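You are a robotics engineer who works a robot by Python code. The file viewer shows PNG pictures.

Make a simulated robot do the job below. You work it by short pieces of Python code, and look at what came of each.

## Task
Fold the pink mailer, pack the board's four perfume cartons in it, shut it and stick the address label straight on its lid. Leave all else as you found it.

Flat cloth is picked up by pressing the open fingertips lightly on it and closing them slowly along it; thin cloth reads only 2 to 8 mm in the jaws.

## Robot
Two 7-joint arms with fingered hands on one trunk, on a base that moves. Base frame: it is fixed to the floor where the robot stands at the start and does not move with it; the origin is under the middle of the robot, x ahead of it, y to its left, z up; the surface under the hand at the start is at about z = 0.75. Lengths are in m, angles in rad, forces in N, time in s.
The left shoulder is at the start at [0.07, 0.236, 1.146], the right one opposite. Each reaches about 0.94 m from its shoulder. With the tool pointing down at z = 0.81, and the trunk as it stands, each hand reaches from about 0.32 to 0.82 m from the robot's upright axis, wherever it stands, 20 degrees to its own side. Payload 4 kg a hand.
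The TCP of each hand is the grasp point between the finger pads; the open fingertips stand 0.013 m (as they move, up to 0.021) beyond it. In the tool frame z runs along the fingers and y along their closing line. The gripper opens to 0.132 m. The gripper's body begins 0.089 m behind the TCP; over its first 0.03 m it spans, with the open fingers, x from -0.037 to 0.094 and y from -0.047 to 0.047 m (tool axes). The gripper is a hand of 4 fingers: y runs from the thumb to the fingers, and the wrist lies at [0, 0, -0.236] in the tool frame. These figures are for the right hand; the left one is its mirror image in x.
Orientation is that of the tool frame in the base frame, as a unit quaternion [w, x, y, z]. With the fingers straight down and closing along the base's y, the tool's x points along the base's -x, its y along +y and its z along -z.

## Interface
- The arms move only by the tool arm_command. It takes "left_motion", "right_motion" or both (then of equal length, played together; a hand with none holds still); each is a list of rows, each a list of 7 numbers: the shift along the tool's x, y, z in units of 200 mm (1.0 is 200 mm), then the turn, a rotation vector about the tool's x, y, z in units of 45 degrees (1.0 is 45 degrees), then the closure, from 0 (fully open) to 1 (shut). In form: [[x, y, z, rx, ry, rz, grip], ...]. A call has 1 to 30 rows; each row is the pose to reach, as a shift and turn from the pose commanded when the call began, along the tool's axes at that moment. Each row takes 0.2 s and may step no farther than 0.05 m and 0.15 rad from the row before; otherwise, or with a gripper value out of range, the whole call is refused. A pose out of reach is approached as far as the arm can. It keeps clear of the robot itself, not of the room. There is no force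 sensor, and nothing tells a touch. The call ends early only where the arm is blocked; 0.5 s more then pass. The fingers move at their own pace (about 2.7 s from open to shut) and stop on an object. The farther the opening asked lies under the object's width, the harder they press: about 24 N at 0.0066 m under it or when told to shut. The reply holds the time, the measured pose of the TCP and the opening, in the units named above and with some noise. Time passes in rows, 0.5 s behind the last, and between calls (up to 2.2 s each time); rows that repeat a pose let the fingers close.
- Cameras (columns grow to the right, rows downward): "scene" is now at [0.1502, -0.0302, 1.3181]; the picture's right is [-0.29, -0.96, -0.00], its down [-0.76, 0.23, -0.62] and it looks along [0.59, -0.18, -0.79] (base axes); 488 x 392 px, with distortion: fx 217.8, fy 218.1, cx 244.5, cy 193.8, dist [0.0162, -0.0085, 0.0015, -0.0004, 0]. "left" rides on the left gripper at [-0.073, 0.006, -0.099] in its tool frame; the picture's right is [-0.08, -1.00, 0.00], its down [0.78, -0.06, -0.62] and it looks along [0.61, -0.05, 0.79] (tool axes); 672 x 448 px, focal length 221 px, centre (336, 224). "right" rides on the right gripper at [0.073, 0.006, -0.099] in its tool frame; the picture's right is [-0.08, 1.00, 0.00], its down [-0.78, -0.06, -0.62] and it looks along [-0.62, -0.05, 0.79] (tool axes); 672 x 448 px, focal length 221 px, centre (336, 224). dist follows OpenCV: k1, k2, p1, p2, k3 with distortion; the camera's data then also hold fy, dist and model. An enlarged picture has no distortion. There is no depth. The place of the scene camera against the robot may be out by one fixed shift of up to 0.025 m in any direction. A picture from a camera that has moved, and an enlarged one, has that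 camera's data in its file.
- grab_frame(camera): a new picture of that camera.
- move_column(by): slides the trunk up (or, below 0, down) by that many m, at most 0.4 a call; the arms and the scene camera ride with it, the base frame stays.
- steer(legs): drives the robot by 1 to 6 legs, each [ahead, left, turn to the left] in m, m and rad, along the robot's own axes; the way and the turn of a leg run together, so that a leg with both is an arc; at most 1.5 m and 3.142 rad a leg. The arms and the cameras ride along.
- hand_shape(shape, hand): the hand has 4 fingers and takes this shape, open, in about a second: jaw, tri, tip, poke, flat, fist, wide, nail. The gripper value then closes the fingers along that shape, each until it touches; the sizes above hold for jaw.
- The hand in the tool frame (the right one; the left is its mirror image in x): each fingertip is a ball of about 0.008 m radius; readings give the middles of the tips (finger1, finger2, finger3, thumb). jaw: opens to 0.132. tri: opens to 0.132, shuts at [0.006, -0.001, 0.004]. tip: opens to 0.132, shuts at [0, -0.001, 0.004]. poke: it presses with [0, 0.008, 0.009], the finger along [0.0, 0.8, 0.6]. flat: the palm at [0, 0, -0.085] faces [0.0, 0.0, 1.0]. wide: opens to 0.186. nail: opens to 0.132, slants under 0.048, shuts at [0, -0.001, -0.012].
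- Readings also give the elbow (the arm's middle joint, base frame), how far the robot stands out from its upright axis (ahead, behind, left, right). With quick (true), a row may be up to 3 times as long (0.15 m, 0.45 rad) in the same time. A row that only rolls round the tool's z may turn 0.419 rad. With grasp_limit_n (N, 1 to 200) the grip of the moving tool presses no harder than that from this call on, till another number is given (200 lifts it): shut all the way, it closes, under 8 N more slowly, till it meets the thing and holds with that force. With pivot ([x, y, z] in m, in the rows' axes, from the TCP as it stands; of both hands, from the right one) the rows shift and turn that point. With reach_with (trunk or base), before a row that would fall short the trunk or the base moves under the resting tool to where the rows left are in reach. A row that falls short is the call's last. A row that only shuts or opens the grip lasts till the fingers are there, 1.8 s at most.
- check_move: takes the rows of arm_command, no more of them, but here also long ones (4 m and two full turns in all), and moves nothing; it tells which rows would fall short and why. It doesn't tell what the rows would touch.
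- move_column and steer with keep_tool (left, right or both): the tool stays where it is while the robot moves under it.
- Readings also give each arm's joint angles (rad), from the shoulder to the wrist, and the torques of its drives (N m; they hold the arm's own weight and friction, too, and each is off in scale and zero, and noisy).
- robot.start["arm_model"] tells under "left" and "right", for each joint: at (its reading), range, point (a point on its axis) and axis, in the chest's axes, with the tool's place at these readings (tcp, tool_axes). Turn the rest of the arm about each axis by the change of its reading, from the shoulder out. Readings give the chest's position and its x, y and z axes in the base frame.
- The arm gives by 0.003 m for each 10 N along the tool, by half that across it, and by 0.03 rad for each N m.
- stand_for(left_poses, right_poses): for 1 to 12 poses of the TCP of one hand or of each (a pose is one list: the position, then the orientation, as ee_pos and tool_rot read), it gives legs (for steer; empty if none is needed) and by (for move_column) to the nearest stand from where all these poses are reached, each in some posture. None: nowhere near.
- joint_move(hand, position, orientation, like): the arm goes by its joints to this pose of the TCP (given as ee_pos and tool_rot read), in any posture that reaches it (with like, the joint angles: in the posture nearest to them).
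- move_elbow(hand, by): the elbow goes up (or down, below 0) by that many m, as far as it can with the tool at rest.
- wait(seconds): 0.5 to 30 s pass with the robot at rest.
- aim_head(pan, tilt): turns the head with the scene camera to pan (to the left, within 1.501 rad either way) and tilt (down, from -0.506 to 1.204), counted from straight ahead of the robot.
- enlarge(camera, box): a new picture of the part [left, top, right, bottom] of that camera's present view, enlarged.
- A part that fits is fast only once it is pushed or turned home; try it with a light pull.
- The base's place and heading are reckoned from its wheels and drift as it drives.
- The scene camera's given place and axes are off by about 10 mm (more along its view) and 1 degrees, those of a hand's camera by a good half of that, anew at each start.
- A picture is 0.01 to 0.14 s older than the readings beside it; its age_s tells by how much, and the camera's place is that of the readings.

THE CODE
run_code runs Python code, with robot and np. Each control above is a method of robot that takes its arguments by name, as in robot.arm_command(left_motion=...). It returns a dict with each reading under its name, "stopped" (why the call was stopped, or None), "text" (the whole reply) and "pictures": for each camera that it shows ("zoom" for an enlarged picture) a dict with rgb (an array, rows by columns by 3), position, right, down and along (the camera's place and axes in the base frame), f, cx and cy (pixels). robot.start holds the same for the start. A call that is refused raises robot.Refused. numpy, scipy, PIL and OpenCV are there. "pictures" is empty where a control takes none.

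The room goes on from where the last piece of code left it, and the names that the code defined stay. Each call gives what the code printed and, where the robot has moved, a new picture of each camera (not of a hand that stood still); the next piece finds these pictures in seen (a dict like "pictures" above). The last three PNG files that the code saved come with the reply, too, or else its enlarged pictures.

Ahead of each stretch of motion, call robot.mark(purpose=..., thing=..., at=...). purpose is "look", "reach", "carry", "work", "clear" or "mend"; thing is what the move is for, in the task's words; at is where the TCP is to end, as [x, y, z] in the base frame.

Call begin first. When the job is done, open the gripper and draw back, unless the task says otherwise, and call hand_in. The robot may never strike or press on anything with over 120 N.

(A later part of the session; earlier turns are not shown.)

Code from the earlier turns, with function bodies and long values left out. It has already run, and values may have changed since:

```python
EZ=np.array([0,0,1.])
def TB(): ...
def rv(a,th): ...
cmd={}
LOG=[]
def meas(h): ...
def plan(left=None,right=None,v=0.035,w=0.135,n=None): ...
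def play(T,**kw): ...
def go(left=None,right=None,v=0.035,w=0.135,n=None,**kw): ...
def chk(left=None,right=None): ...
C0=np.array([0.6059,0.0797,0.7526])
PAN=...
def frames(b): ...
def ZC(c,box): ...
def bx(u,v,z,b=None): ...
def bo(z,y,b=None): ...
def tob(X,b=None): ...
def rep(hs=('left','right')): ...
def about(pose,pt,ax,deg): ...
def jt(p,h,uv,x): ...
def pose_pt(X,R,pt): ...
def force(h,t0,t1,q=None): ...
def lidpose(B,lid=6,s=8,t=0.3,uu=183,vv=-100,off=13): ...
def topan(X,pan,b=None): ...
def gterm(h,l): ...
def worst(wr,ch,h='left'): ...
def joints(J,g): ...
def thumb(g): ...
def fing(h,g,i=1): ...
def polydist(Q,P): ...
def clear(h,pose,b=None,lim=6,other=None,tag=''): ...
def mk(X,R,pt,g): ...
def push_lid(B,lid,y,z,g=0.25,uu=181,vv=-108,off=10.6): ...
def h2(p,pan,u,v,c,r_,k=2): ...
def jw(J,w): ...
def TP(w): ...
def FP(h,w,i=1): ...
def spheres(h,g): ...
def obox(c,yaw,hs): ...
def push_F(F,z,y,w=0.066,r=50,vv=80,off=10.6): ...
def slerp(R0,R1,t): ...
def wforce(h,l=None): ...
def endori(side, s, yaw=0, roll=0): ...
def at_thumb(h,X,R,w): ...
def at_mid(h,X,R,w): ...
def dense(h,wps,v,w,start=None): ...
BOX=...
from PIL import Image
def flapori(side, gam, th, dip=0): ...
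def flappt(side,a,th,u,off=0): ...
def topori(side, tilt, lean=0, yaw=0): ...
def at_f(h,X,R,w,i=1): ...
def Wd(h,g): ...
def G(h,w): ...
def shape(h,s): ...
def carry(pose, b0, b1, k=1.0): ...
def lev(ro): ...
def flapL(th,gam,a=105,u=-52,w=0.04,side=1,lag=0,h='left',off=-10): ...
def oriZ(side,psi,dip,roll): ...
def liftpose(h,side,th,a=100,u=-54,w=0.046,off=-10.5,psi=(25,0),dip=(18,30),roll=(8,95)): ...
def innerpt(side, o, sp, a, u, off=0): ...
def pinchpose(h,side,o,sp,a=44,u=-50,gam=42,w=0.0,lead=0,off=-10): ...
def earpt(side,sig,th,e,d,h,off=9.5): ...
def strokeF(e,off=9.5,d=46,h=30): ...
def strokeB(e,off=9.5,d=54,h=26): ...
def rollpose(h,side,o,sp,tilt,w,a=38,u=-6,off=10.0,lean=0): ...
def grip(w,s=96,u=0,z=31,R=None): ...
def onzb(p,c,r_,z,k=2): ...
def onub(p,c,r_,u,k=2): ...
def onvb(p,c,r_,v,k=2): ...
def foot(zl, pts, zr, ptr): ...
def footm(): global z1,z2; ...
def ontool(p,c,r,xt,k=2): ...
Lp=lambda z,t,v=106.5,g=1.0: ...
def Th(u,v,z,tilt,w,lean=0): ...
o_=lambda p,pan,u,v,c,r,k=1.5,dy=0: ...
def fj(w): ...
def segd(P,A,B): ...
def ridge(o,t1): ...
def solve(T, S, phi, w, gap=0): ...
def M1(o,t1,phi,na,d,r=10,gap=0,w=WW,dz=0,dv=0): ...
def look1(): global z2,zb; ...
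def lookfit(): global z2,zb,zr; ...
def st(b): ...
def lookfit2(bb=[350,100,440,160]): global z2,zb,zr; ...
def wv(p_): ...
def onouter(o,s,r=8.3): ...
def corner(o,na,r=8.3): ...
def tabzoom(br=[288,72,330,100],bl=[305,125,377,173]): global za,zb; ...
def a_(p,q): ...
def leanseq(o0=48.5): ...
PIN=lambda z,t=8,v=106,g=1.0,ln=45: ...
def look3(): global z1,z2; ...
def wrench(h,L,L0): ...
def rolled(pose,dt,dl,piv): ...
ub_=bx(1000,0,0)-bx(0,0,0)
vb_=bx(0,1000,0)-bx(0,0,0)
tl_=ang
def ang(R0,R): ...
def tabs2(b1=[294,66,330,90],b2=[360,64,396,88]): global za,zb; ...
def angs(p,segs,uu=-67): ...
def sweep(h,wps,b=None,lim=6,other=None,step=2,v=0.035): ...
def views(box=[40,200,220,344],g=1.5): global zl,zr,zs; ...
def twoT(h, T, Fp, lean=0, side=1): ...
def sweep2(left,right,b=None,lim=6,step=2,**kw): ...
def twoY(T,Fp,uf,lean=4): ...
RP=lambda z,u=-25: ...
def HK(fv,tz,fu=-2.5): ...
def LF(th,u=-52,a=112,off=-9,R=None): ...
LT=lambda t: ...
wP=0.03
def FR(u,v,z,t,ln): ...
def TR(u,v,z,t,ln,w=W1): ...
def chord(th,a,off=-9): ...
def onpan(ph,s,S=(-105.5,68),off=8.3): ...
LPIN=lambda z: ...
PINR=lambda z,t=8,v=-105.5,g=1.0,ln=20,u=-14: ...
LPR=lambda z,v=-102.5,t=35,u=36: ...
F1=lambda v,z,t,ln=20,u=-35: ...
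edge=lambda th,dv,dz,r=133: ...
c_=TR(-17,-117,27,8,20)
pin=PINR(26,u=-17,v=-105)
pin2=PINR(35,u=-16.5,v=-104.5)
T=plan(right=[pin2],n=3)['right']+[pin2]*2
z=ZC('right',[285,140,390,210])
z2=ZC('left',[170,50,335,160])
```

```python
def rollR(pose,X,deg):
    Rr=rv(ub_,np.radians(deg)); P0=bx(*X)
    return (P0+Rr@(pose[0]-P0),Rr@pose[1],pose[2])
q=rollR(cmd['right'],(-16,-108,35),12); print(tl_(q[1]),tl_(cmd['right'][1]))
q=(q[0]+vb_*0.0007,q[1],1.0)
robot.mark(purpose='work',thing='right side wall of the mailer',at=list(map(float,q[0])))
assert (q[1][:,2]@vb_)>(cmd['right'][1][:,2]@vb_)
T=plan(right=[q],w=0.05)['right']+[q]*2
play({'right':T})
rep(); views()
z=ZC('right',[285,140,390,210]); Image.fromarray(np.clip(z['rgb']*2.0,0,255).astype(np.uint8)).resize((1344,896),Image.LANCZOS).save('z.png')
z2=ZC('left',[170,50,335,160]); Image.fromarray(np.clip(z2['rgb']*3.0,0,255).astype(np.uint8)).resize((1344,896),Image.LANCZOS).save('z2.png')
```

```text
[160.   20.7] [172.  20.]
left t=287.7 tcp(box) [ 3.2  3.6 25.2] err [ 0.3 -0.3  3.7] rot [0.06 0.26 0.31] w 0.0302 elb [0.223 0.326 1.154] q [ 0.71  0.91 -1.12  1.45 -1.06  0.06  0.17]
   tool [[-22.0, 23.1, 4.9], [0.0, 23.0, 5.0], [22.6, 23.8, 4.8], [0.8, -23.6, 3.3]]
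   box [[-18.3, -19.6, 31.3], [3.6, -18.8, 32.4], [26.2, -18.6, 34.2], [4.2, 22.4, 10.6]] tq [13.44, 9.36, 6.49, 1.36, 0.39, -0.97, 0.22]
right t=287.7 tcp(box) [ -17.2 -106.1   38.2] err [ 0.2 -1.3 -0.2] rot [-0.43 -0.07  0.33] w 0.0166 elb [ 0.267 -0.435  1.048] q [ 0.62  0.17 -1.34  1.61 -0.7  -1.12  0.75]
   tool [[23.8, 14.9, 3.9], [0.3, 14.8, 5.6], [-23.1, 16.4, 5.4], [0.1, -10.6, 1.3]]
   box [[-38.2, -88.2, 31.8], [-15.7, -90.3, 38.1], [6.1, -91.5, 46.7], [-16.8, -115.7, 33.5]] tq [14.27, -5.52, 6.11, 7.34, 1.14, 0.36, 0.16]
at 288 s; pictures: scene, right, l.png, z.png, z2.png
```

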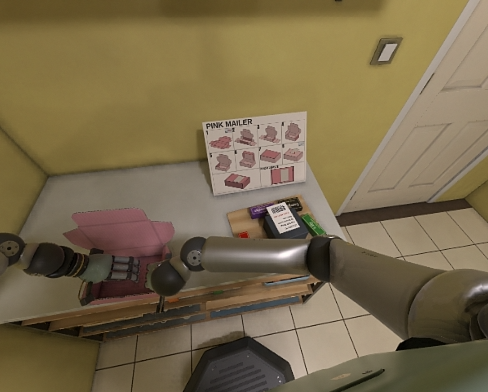

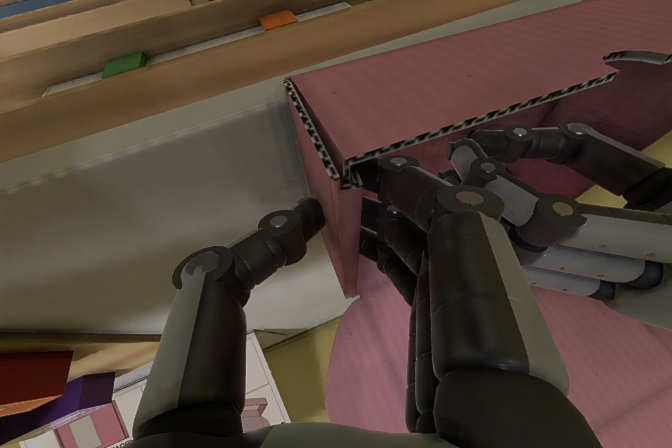

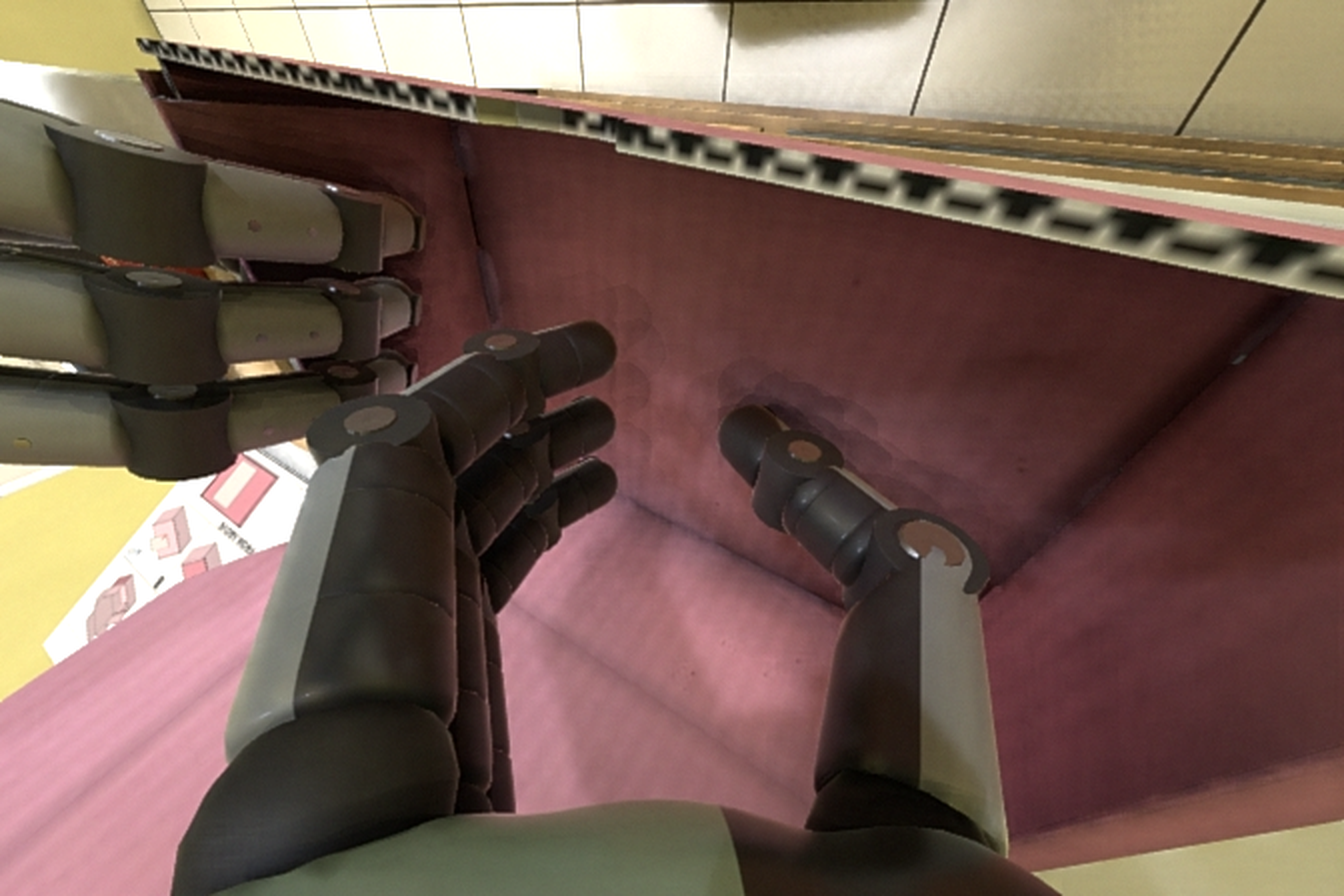

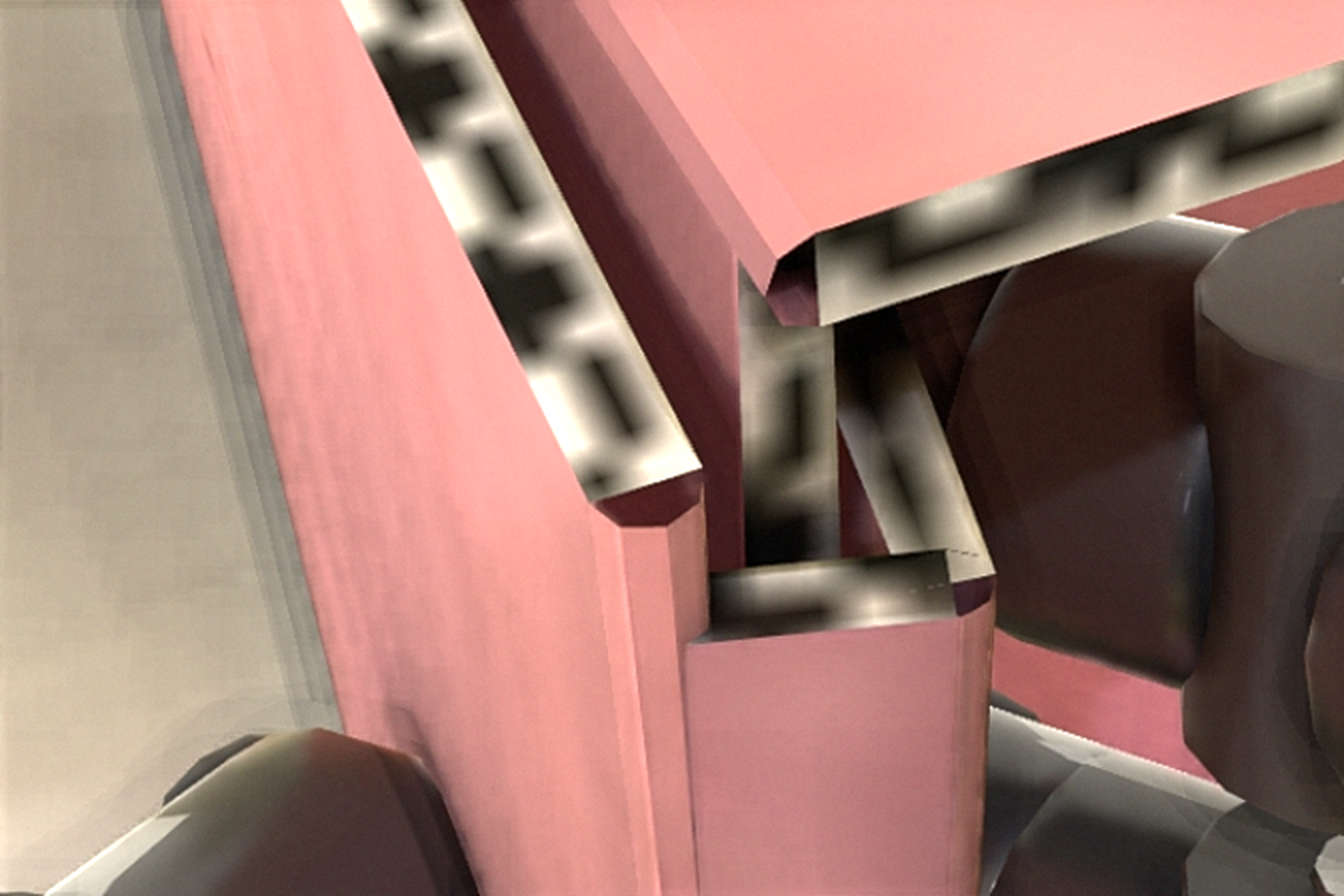

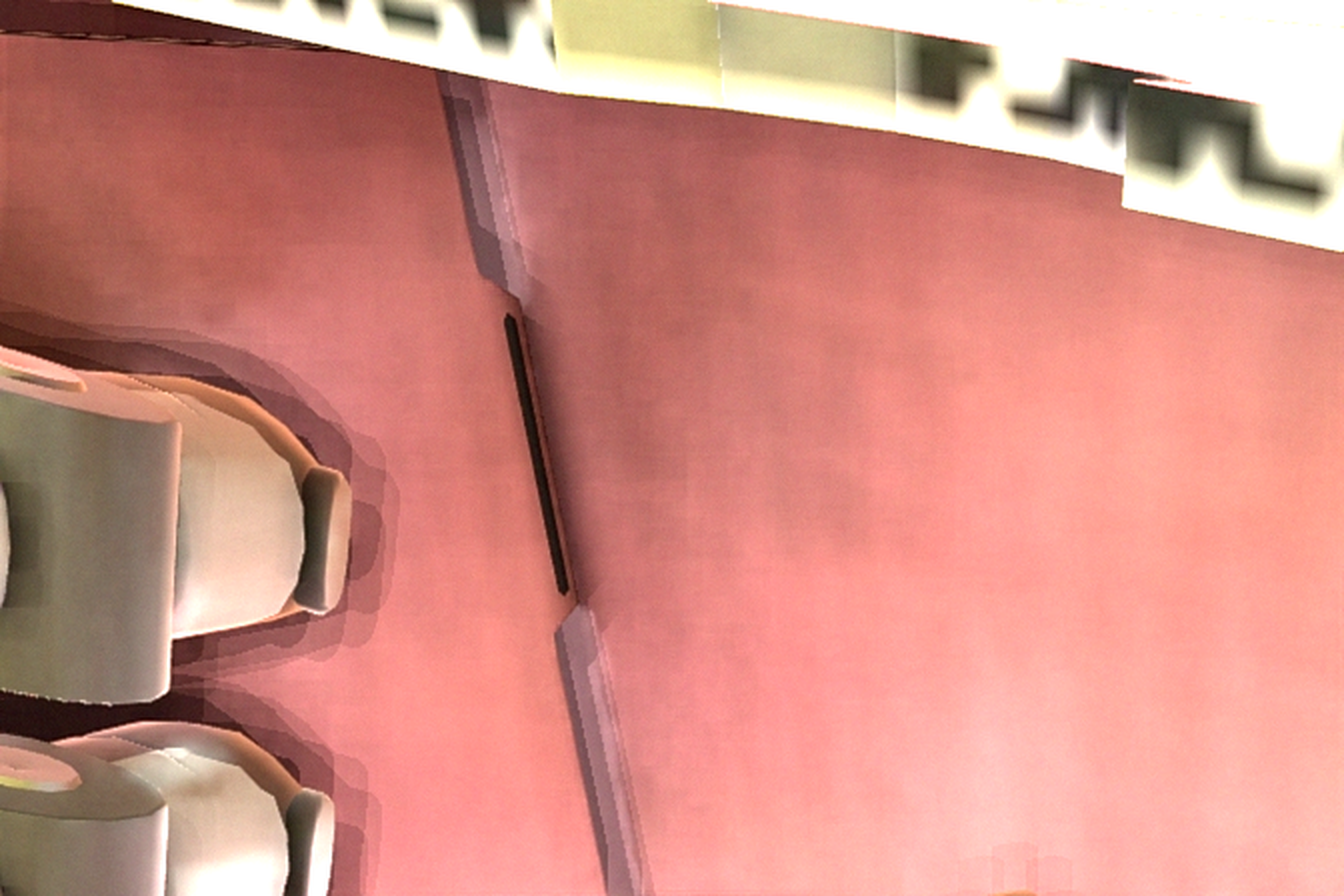

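```python
print('tab',onzb(z2,521,300,1),onzb(z2,578,605,1))
q=rollR(cmd['right'],(-16,-108,34),8); q=(q[0]-vb_*0.0008,q[1],1.0)
robot.mark(purpose='work',thing='right side wall of the mailer',at=list(map(float,q[0])))
T=plan(right=[q],w=0.05)['right']+[q]*2
play({'right':T})
rep(); views()
def zz():
    global z,z2
    z=ZC('right',[295,135,400,205]); Image.fromarray(np.clip(z['rgb']*2.0,0,255).astype(np.uint8)).resize((1344,896),Image.LANCZOS).save('z.png')
    z2=ZC('left',[170,50,335,160]); Image.fromarray(np.clip(z2['rgb']*3.0,0,255).astype(np.uint8)).resize((1344,896),Image.LANCZOS).save('z2.png')
zz()
```

```text
tab [-47.1 -90.9   1. ] [-23.9 -91.5   1. ]
left t=290.3 tcp(box) [ 2.5  3.2 24.9] err [-0.5 -0.7  3.4] rot [0.04 0.12 0.22] w 0.0312 elb [0.222 0.322 1.153] q [ 0.71  0.91 -1.12  1.45 -1.06  0.06  0.17]
   tool [[-22.0, 23.1, 4.9], [0.0, 23.0, 5.0], [22.6, 23.8, 4.8], [0.8, -23.6, 3.3]]
   box [[-19.1, -20.0, 30.9], [2.8, -19.2, 32.1], [25.4, -19.1, 34.0], [3.5, 22.0, 10.3]] tq [13.36, 10.49, 6.17, 1.88, 0.16, -0.95, 0.25]
right t=290.3 tcp(box) [ -17.4 -107.8   38.3] err [ 0.2 -1.6 -0.4] rot [-0.78  0.22  0.38] w 0.0139 elb [ 0.276 -0.468  1.06 ] q [ 0.67  0.27 -1.48  1.68 -0.46 -0.98  0.71]
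   tool [[22.6, 11.0, 3.6], [-0.8, 12.1, 5.8], [-23.1, 16.4, 5.4], [-0.7, -8.6, 0.3]]
   box [[-37.3, -93.0, 33.1], [-14.7, -94.7, 39.3], [6.0, -94.5, 48.7], [-16.5, -115.5, 34.3]] tq [15.68, -5.13, 8.62, 8.3, 1.93, 0.03, 0.27]
at 290 s; pictures: scene, right, l.png, z.png, z2.png
```

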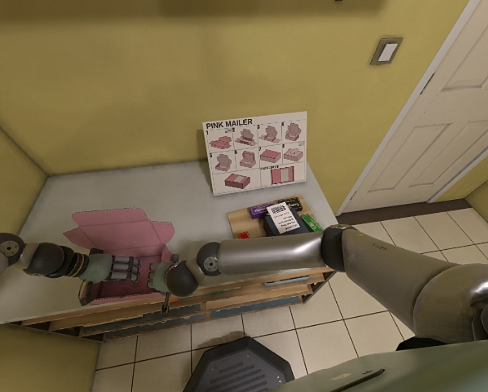

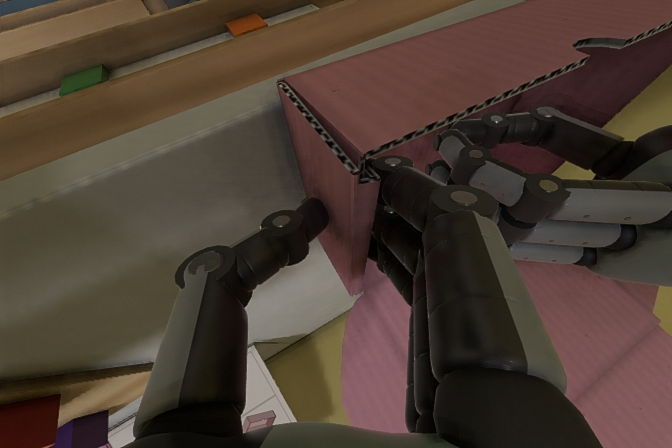

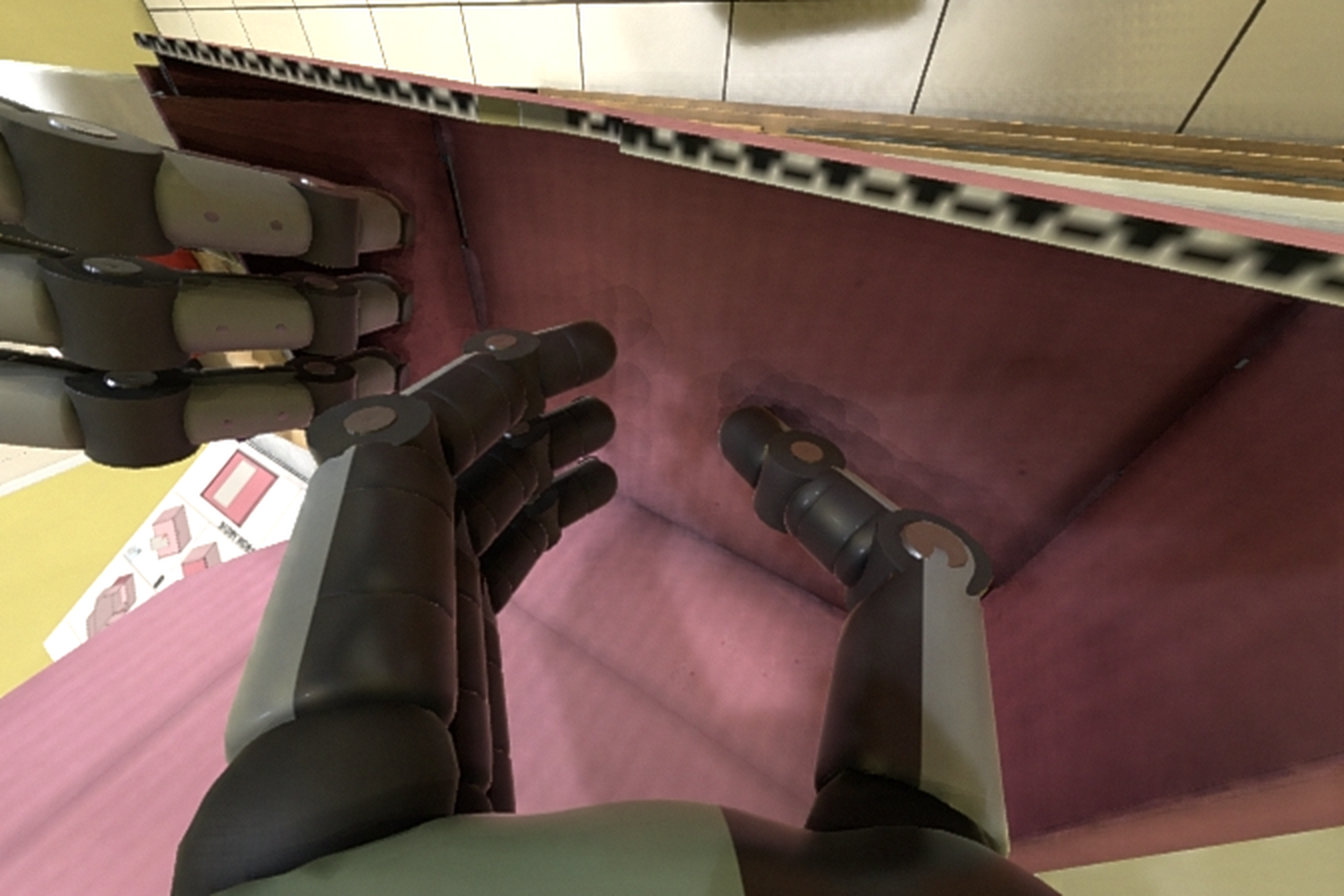

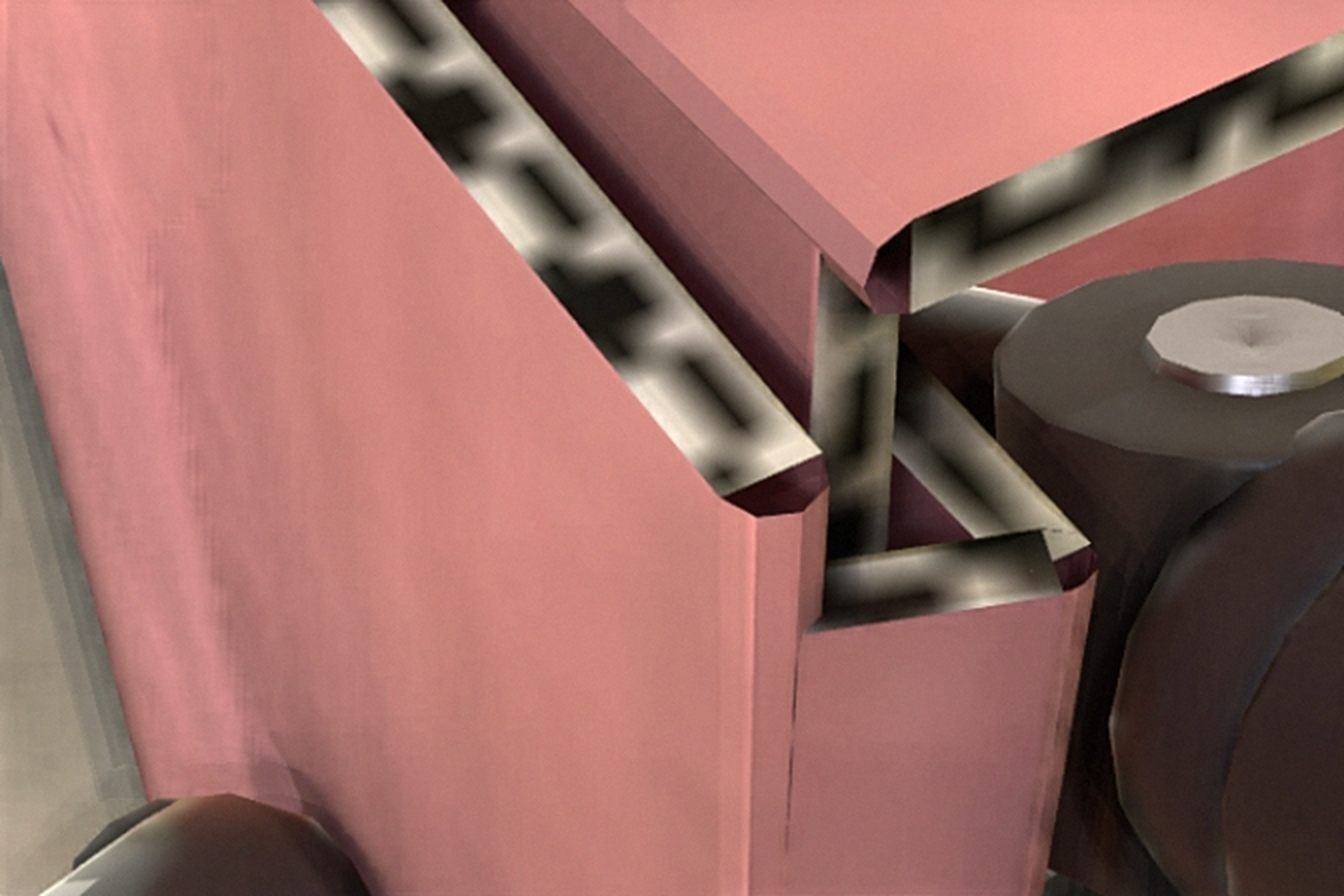

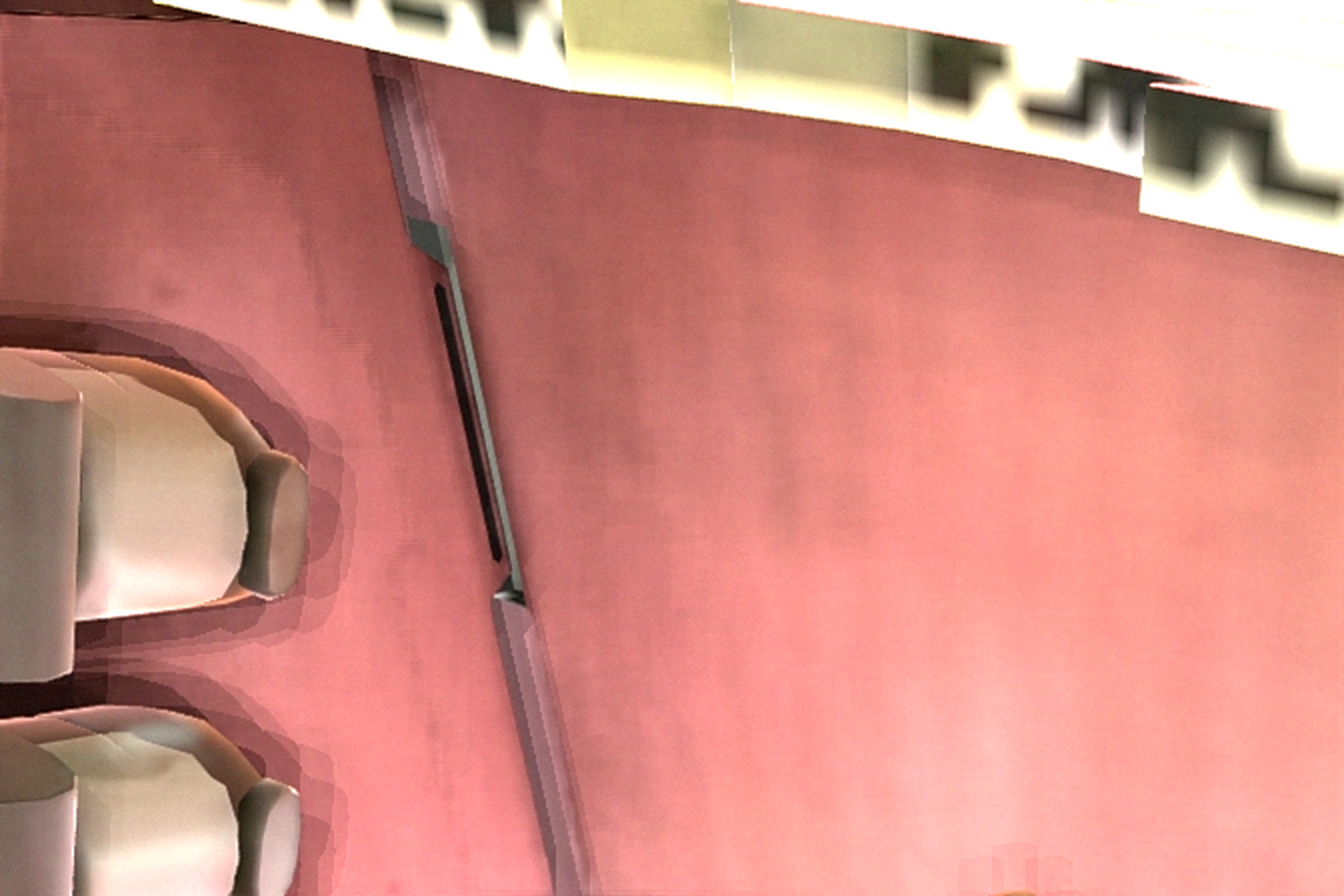

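```python
q=rollR(cmd['right'],(-16,-106.5,34),-21); q=(q[0]-EZ*0.006,q[1],1.0)
clear('right',q,dict(BOX,oR=90,sR=90,iR=90,eFR=88,eBR=88),8,cmd['left'])
robot.mark(purpose='work',thing='tabs of the right side wall',at=list(map(float,q[0])))
T=plan(right=[q],w=0.06)['right']
play({'right':T})
rep(); views(); zz()
```

```text
[-18, -105, 32] f1T-eFR:3 f2T-eFR:2 thT-eFR:-3 f3T-eBR:2 f1T-oR:4 f2T-oR:3 f3T-oR:2 thT-oR:-4 f1T-iR:-2 f2T-iR:-3 f3T-iR:-4 thT-iR:2
left t=292.4 tcp(box) [ 2.6  3.5 25. ] err [-0.3 -0.4  3.5] rot [0.18 0.1  0.12] w 0.0299 elb [0.222 0.324 1.155] q [ 0.71  0.91 -1.12  1.45 -1.06  0.05  0.17]
   tool [[-22.0, 23.1, 4.9], [0.0, 23.0, 5.0], [22.6, 23.8, 4.8], [0.8, -23.6, 3.3]]
   box [[-19.0, -19.6, 31.0], [2.9, -18.9, 32.1], [25.5, -18.8, 34.0], [3.7, 22.4, 10.5]] tq [12.69, 9.22, 5.67, 2.28, -0.08, -0.66, 0.25]
right t=292.4 tcp(box) [ -16.  -106.7   38.6] err [ 1.4 -2.2  6.2] rot [-0.17  0.08  0.28] w 0.0139 elb [ 0.25  -0.364  1.037] q [ 0.55 -0.03 -1.14  1.41 -1.06 -1.36  0.8 ]
   tool [[22.7, 12.2, 3.1], [0.4, 11.9, 3.7], [-22.8, 12.1, 3.1], [0.1, -10.5, 1.6]]
   box [[-36.4, -93.4, 29.5], [-15.2, -94.5, 36.4], [6.4, -95.2, 44.8], [-15.5, -117.0, 35.8]] tq [11.01, -6.89, 3.26, 5.13, 0.33, 0.19, 0.06]
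at 292 s; pictures: scene, right, l.png, z.png, z2.png
```

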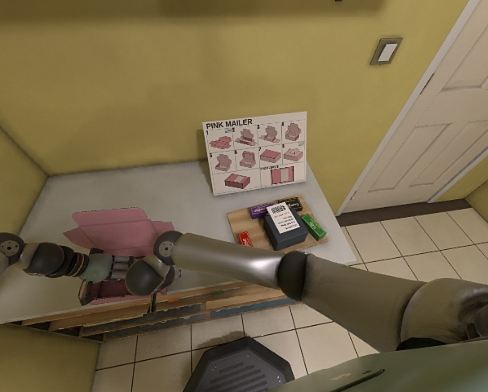

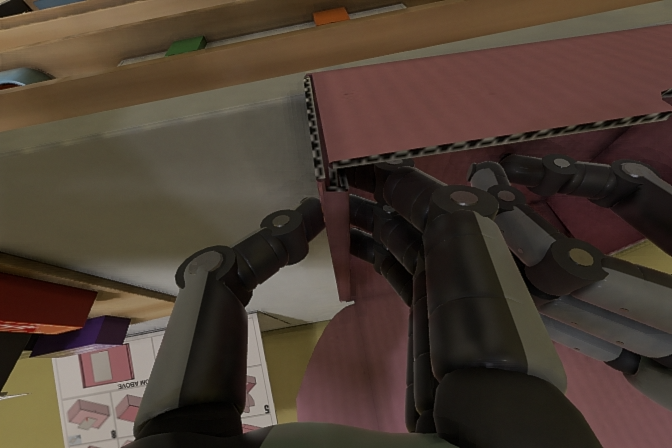

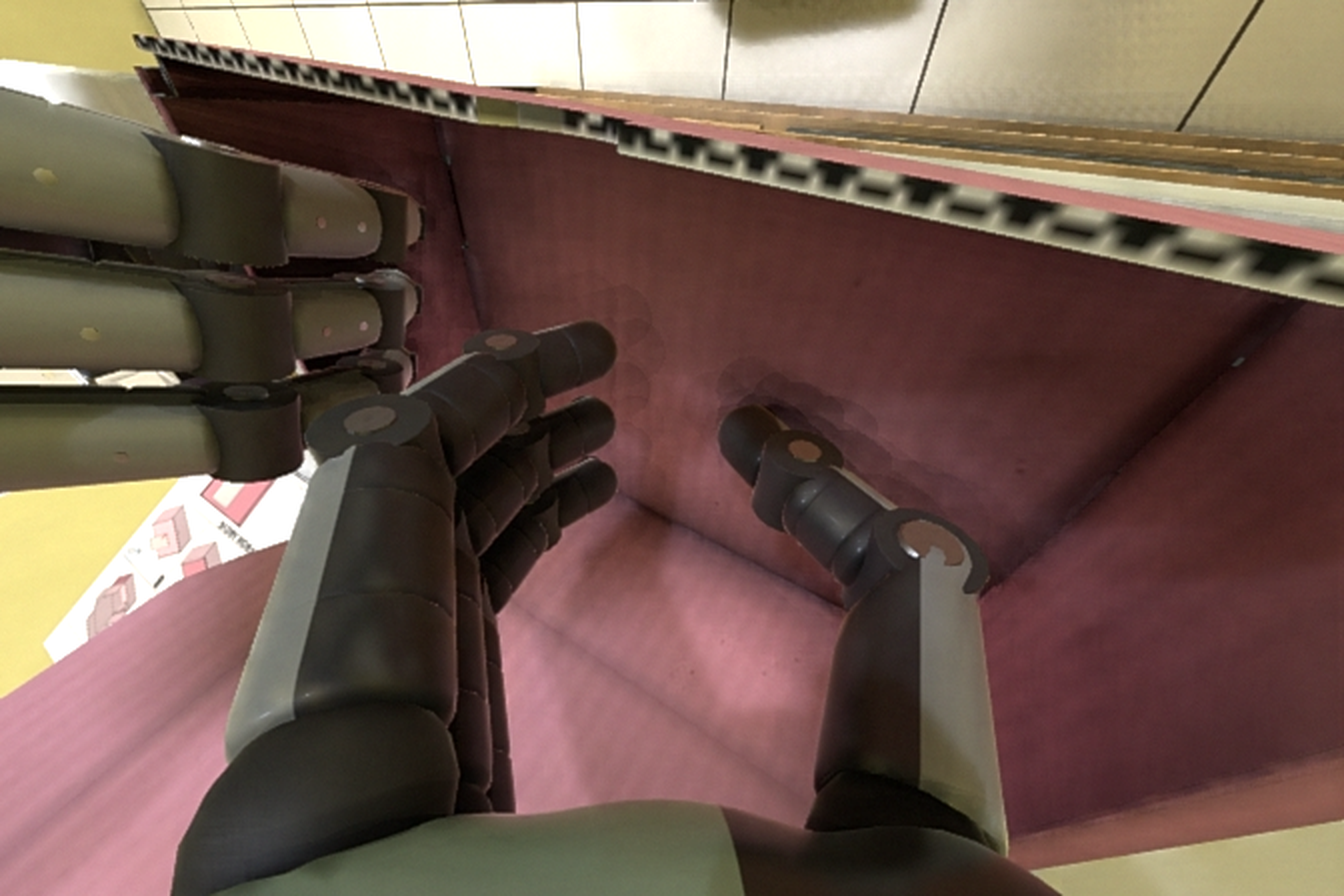

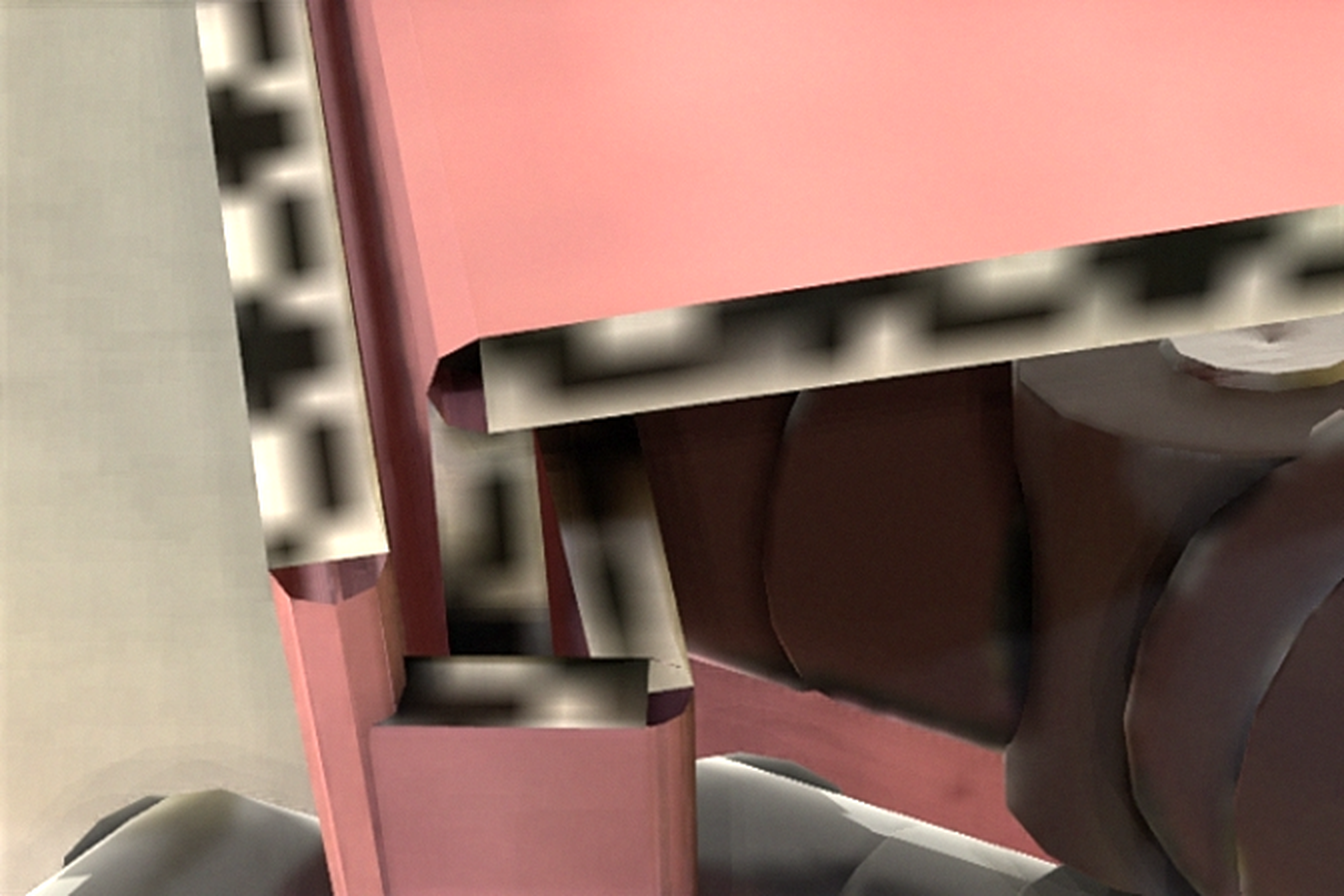

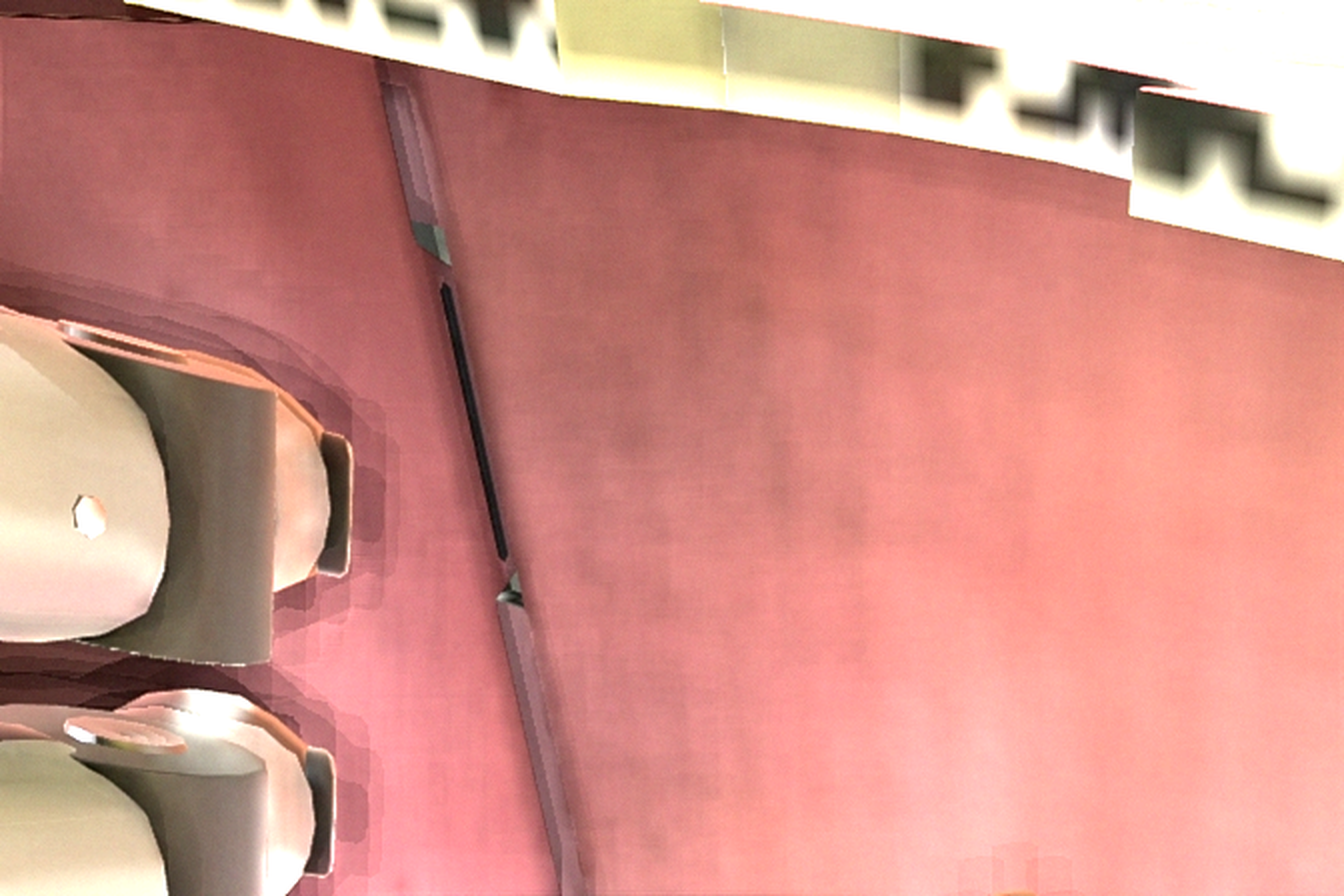

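```python
b=dict(BOX,oR=90,sR=80,iR=100,eFR=88,eBR=88)
Rm=list(meas('right'))+[1.0]
L1=at_thumb('left',(14,22,40),topori(1,31,3),wP); L2=at_f('left',(38,-55,80),topori(1,34,2),wP); L3=LPR(84,u=38); L4=LPR(74,u=38); L5=LPR(61,u=38)
for p in (L1,L2,L3,L4): clear('left',p,b,10,Rm)
T=plan(left=[L1,L2,L3,L4],v=0.012)['left']
for p in T: clear('left',p,b,7,Rm)
chk(left=[L1,L2,L3,L5])
print([np.round(tob(L4[0]+L4[1]@FP('left',wP,i)),1) for i in range(3)], np.round(tob(L4[0]+L4[1]@TP(wP)),1))
```

```text
 [14, 3, 56] 
 [38, -33, 71] f3T-lid:8 fin-lid:-3 f1d-OTHER:2
 [38, -81, 75] f3T-lid:9 fin-lid:-3 f3T-dR:9 f1m-OTHER:7
 [38, -81, 65] f3T-lid:8 palm-lid:10 fin-lid:-4 f2T-eBR:4 f3T-eBR:6 f3T-dR:8 f1T-oR:2 f2T-oR:3 f3T-oR:4 f1T-sR:0 f2T-sR:1 f3T-sR:1 f1T-iR:0 f2T-iR:1 f3T-iR:1 f1T-OTHER:6
 [5, 4, 27] thT-base:2 thT-table:4
 [8, 3, 38] 
 [12, 3, 49] 
 [16, -1, 58] 
 [22, -10, 62] 
 [28, -19, 65] fin-lid:7 f1d-OTHER:3
 [34, -28, 69] fin-lid:0 f1d-OTHER:1
 [38, -38, 72] fin-lid:-3 f1d-OTHER:-1
 [38, -50, 73] fin-lid:-3 f1T-OTHER:-4
 [38, -62, 73] fin-lid:-3 f1T-OTHER:-3
 [38, -73, 74] fin-lid:-3 f1T-OTHER:4
 [38, -81, 71] fin-lid:-3 f1T-sR:6 f2T-sR:7 f1T-iR:6 f2T-iR:7
 [38, -81, 65] fin-lid:-4 f2T-eBR:4 f3T-eBR:6 f1T-oR:2 f2T-oR:3 f3T-oR:4 f1T-sR:0 f2T-sR:1 f3T-sR:1 f1T-iR:0 f2T-iR:1 f3T-iR:1 f1T-OTHER:6
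every row is in reach
left fingertips at the last pose, as now bent (base frame): [[0.462, -0.038, 0.813], [0.484, -0.041, 0.813], [0.507, -0.044, 0.814], [0.49, -0.002, 0.788]]
[array([  15. , -103. ,   73.3]), array([  38. , -102.5,   74. ]), array([  61. , -102. ,   74.7])] [ 38.  -62.6  47.3]
at 292 s; pictures: scene
```

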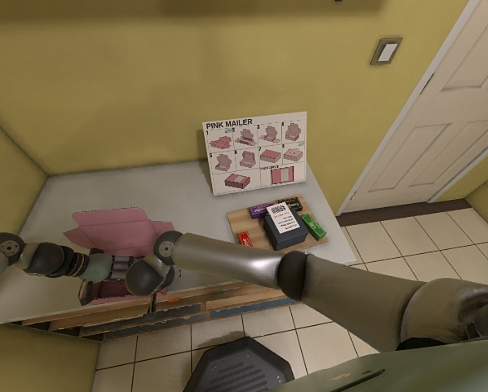

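```python
def dist_other(h,pose,other):
    nm,X,rr=spheres(h,pose[2]); Xw=pose[0]+X@pose[1].T
    n2,X2,r2=spheres('left' if h=='right' else 'right',other[2]); X2=other[0]+X2@other[1].T
    D=np.linalg.norm(Xw[:,None]-X2[None],axis=-1)*1000-r2[None]-rr[:,None]
    i,j=np.unravel_index(D.argmin(),D.shape); return D[i,j],nm[i],n2[j]
def dist_pan(h,pose,b,pans,skip=()):
    nm,X,rr=spheres(h,pose[2]); Xw=pose[0]+X@pose[1].T; Xt=(Xw-C0)@TB()*1000; F=frames(b); best=(1e9,'','')
    for n in pans:
        Q=(np.c_[Xt,np.ones(len(Xt))]@np.linalg.inv(F[n]).T)[:,:3]; d=polydist(Q,PAN[n][3])-rr
        for i in np.argsort(d):
            if nm[i] in skip: continue
            if d[i]<best[0]: best=(d[i],nm[i],n)
            break
    return best
Rm[2]=G('right',0.008)
res=[]
for u in (36,39,42):
  for ln in (0,4,8,12):
    for yw in (-10,0,10,20):
      for t in (30,40,50):
        R=topori(1,t,ln,yw); m1=m2=1e9
        for v,zz_ in ((-40,70),(-55,74),(-70,78),(-85,82),(-102.5,84),(-102.5,74)):
            p=at_f('left',(u,v,zz_),R,wP); m1=min(m1,dist_other('left',p,Rm)[0]); m2=min(m2,dist_pan('left',p,b,['lid','B','dR','dL','F'])[0])
        res.append((min(m1,m2+3),round(m1,1),round(m2,1),u,ln,yw,t))
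res.sort(reverse=True)
for r in res[:14]: print(r[1:])
```

```text
(np.float64(5.9), np.float64(4.5), 42, 0, 20, 50)
(np.float64(5.9), np.float64(4.5), 42, 0, 20, 40)
(np.float64(4.9), np.float64(2.4), 42, 0, 10, 40)
(np.float64(4.9), np.float64(2.3), 42, 0, 10, 50)
(np.float64(4.8), np.float64(4.4), 42, 8, 10, 50)
(np.float64(4.9), np.float64(1.8), 42, 0, 10, 30)
(np.float64(4.8), np.float64(3.9), 42, 4, 10, 50)
(np.float64(4.7), np.float64(3.8), 42, 4, 10, 40)
(np.float64(4.7), np.float64(4.3), 42, 8, 10, 40)
(np.float64(4.6), np.float64(3.8), 42, 4, 10, 30)
(np.float64(4.3), np.float64(3.7), 42, 8, 0, 30)
(np.float64(4.3), np.float64(2.4), 42, 8, 0, 40)
(np.float64(4.2), np.float64(4.0), 42, 12, 0, 50)
(np.float64(4.2), np.float64(4.1), 42, 12, 0, 30)
at 292 s; pictures: none, as the robot has not moved
```

```python
LQ=lambda u,v,z,t=48,ln=7,yw=4: at_f('left',(u,v,z),topori(1,t,ln,yw),wP)
Pw=[at_thumb('left',(14,22,30),topori(1,32,4),wP),LQ(42,-30,70,42),LQ(42,-60,76),LQ(42,-88,82),LQ(39,-101,81)]
T=plan(left=Pw,v=0.02)['left']
for p in T: print(np.round(tob(p[0])),np.round(dist_other('left',p,Rm)[0],1),dist_other('left',p,Rm)[1:],[np.round(x,1) if i==0 else x for i,x in enumerate(dist_pan('left',p,b,['lid','B','dR','dL','F','oL','iL','sL','iR','sR']))])
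r_=chk(left=Pw+[LQ(39,-101,60)])
```

```text
[ 7.  4. 30.] 30.6 ('f1m', 'f2m') [np.float64(16.8), 'thp', 'sL']
[15.  3. 47.] 27.6 ('f1m', 'f3m') [np.float64(18.8), 'thp', 'iL']
[30. -5. 54.] 22.7 ('f1d', 'f3m') [np.float64(12.0), 'fin', 'lid']
[ 40. -17.  59.] 19.0 ('f1d', 'f3m') [np.float64(3.9), 'f3T', 'lid']
[ 40. -36.  62.] 9.3 ('f1d', 'f3m') [np.float64(4.3), 'f3T', 'lid']
[ 40. -54.  65.] 4.6 ('f1T', 'f3m') [np.float64(4.8), 'f3T', 'lid']
[ 39. -73.  68.] 10.6 ('f1m', 'f3p') [np.float64(6.0), 'f3T', 'lid']
[ 37. -82.  67.] 8.8 ('f1p', 'f3p') [np.float64(6.1), 'f1T', 'sR']
every row is in reach
left fingertips at the last pose, as now bent (base frame): [[0.463, -0.04, 0.81], [0.486, -0.039, 0.812], [0.509, -0.039, 0.814], [0.488, -0.007, 0.779]]
at 292 s; pictures: scene
```

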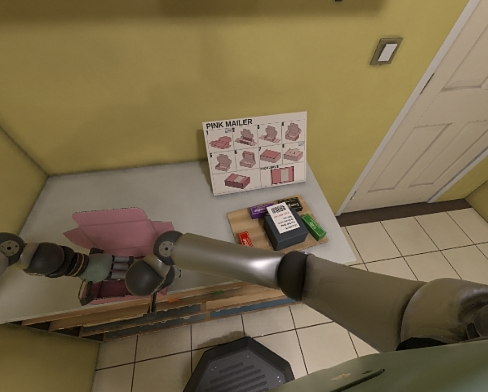

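```python
robot.mark(purpose='reach',thing='ridge of the right side wall',at=list(map(float,Pw[-1][0])))
go(left=Pw,v=0.018)
rep(); views()
```

```text
left t=294.6 tcp(box) [ 35.5 -82.9  67.1] err [-1.6 -0.9 -0.1] rot [-0.13  0.07  0.09] w 0.0308 elb [0.214 0.31  1.13 ] q [ 0.6   0.85 -0.99  1.48 -0.93  0.23  0.28]
   tool [[-22.0, 23.1, 4.9], [0.0, 23.0, 5.0], [22.6, 23.8, 4.8], [-0.4, -24.8, 2.5]]
   box [[15.8, -105.4, 79.3], [37.5, -101.9, 80.9], [59.7, -98.6, 83.5], [34.3, -68.3, 46.9]] tq [16.62, 9.01, 9.67, 4.43, 0.67, 0.8, 0.2]
right t=294.6 tcp(box) [ -16.  -105.1   39. ] err [ 1.5 -0.6  6.6] rot [-0.16 -0.03  0.27] w 0.0125 elb [ 0.25  -0.364  1.037] q [ 0.55 -0.04 -1.14  1.42 -1.06 -1.36  0.8 ]
   tool [[22.7, 12.2, 3.1], [0.4, 11.9, 3.7], [-22.8, 12.1, 3.1], [0.1, -10.5, 1.6]]
   box [[-36.3, -91.8, 29.9], [-15.1, -92.8, 36.8], [6.5, -93.6, 45.3], [-15.5, -115.3, 36.2]] tq [11.02, -5.45, 2.5, 4.42, 0.27, 0.15, 0.12]
at 295 s; pictures: scene, left, s.png, r.png, l.png
```

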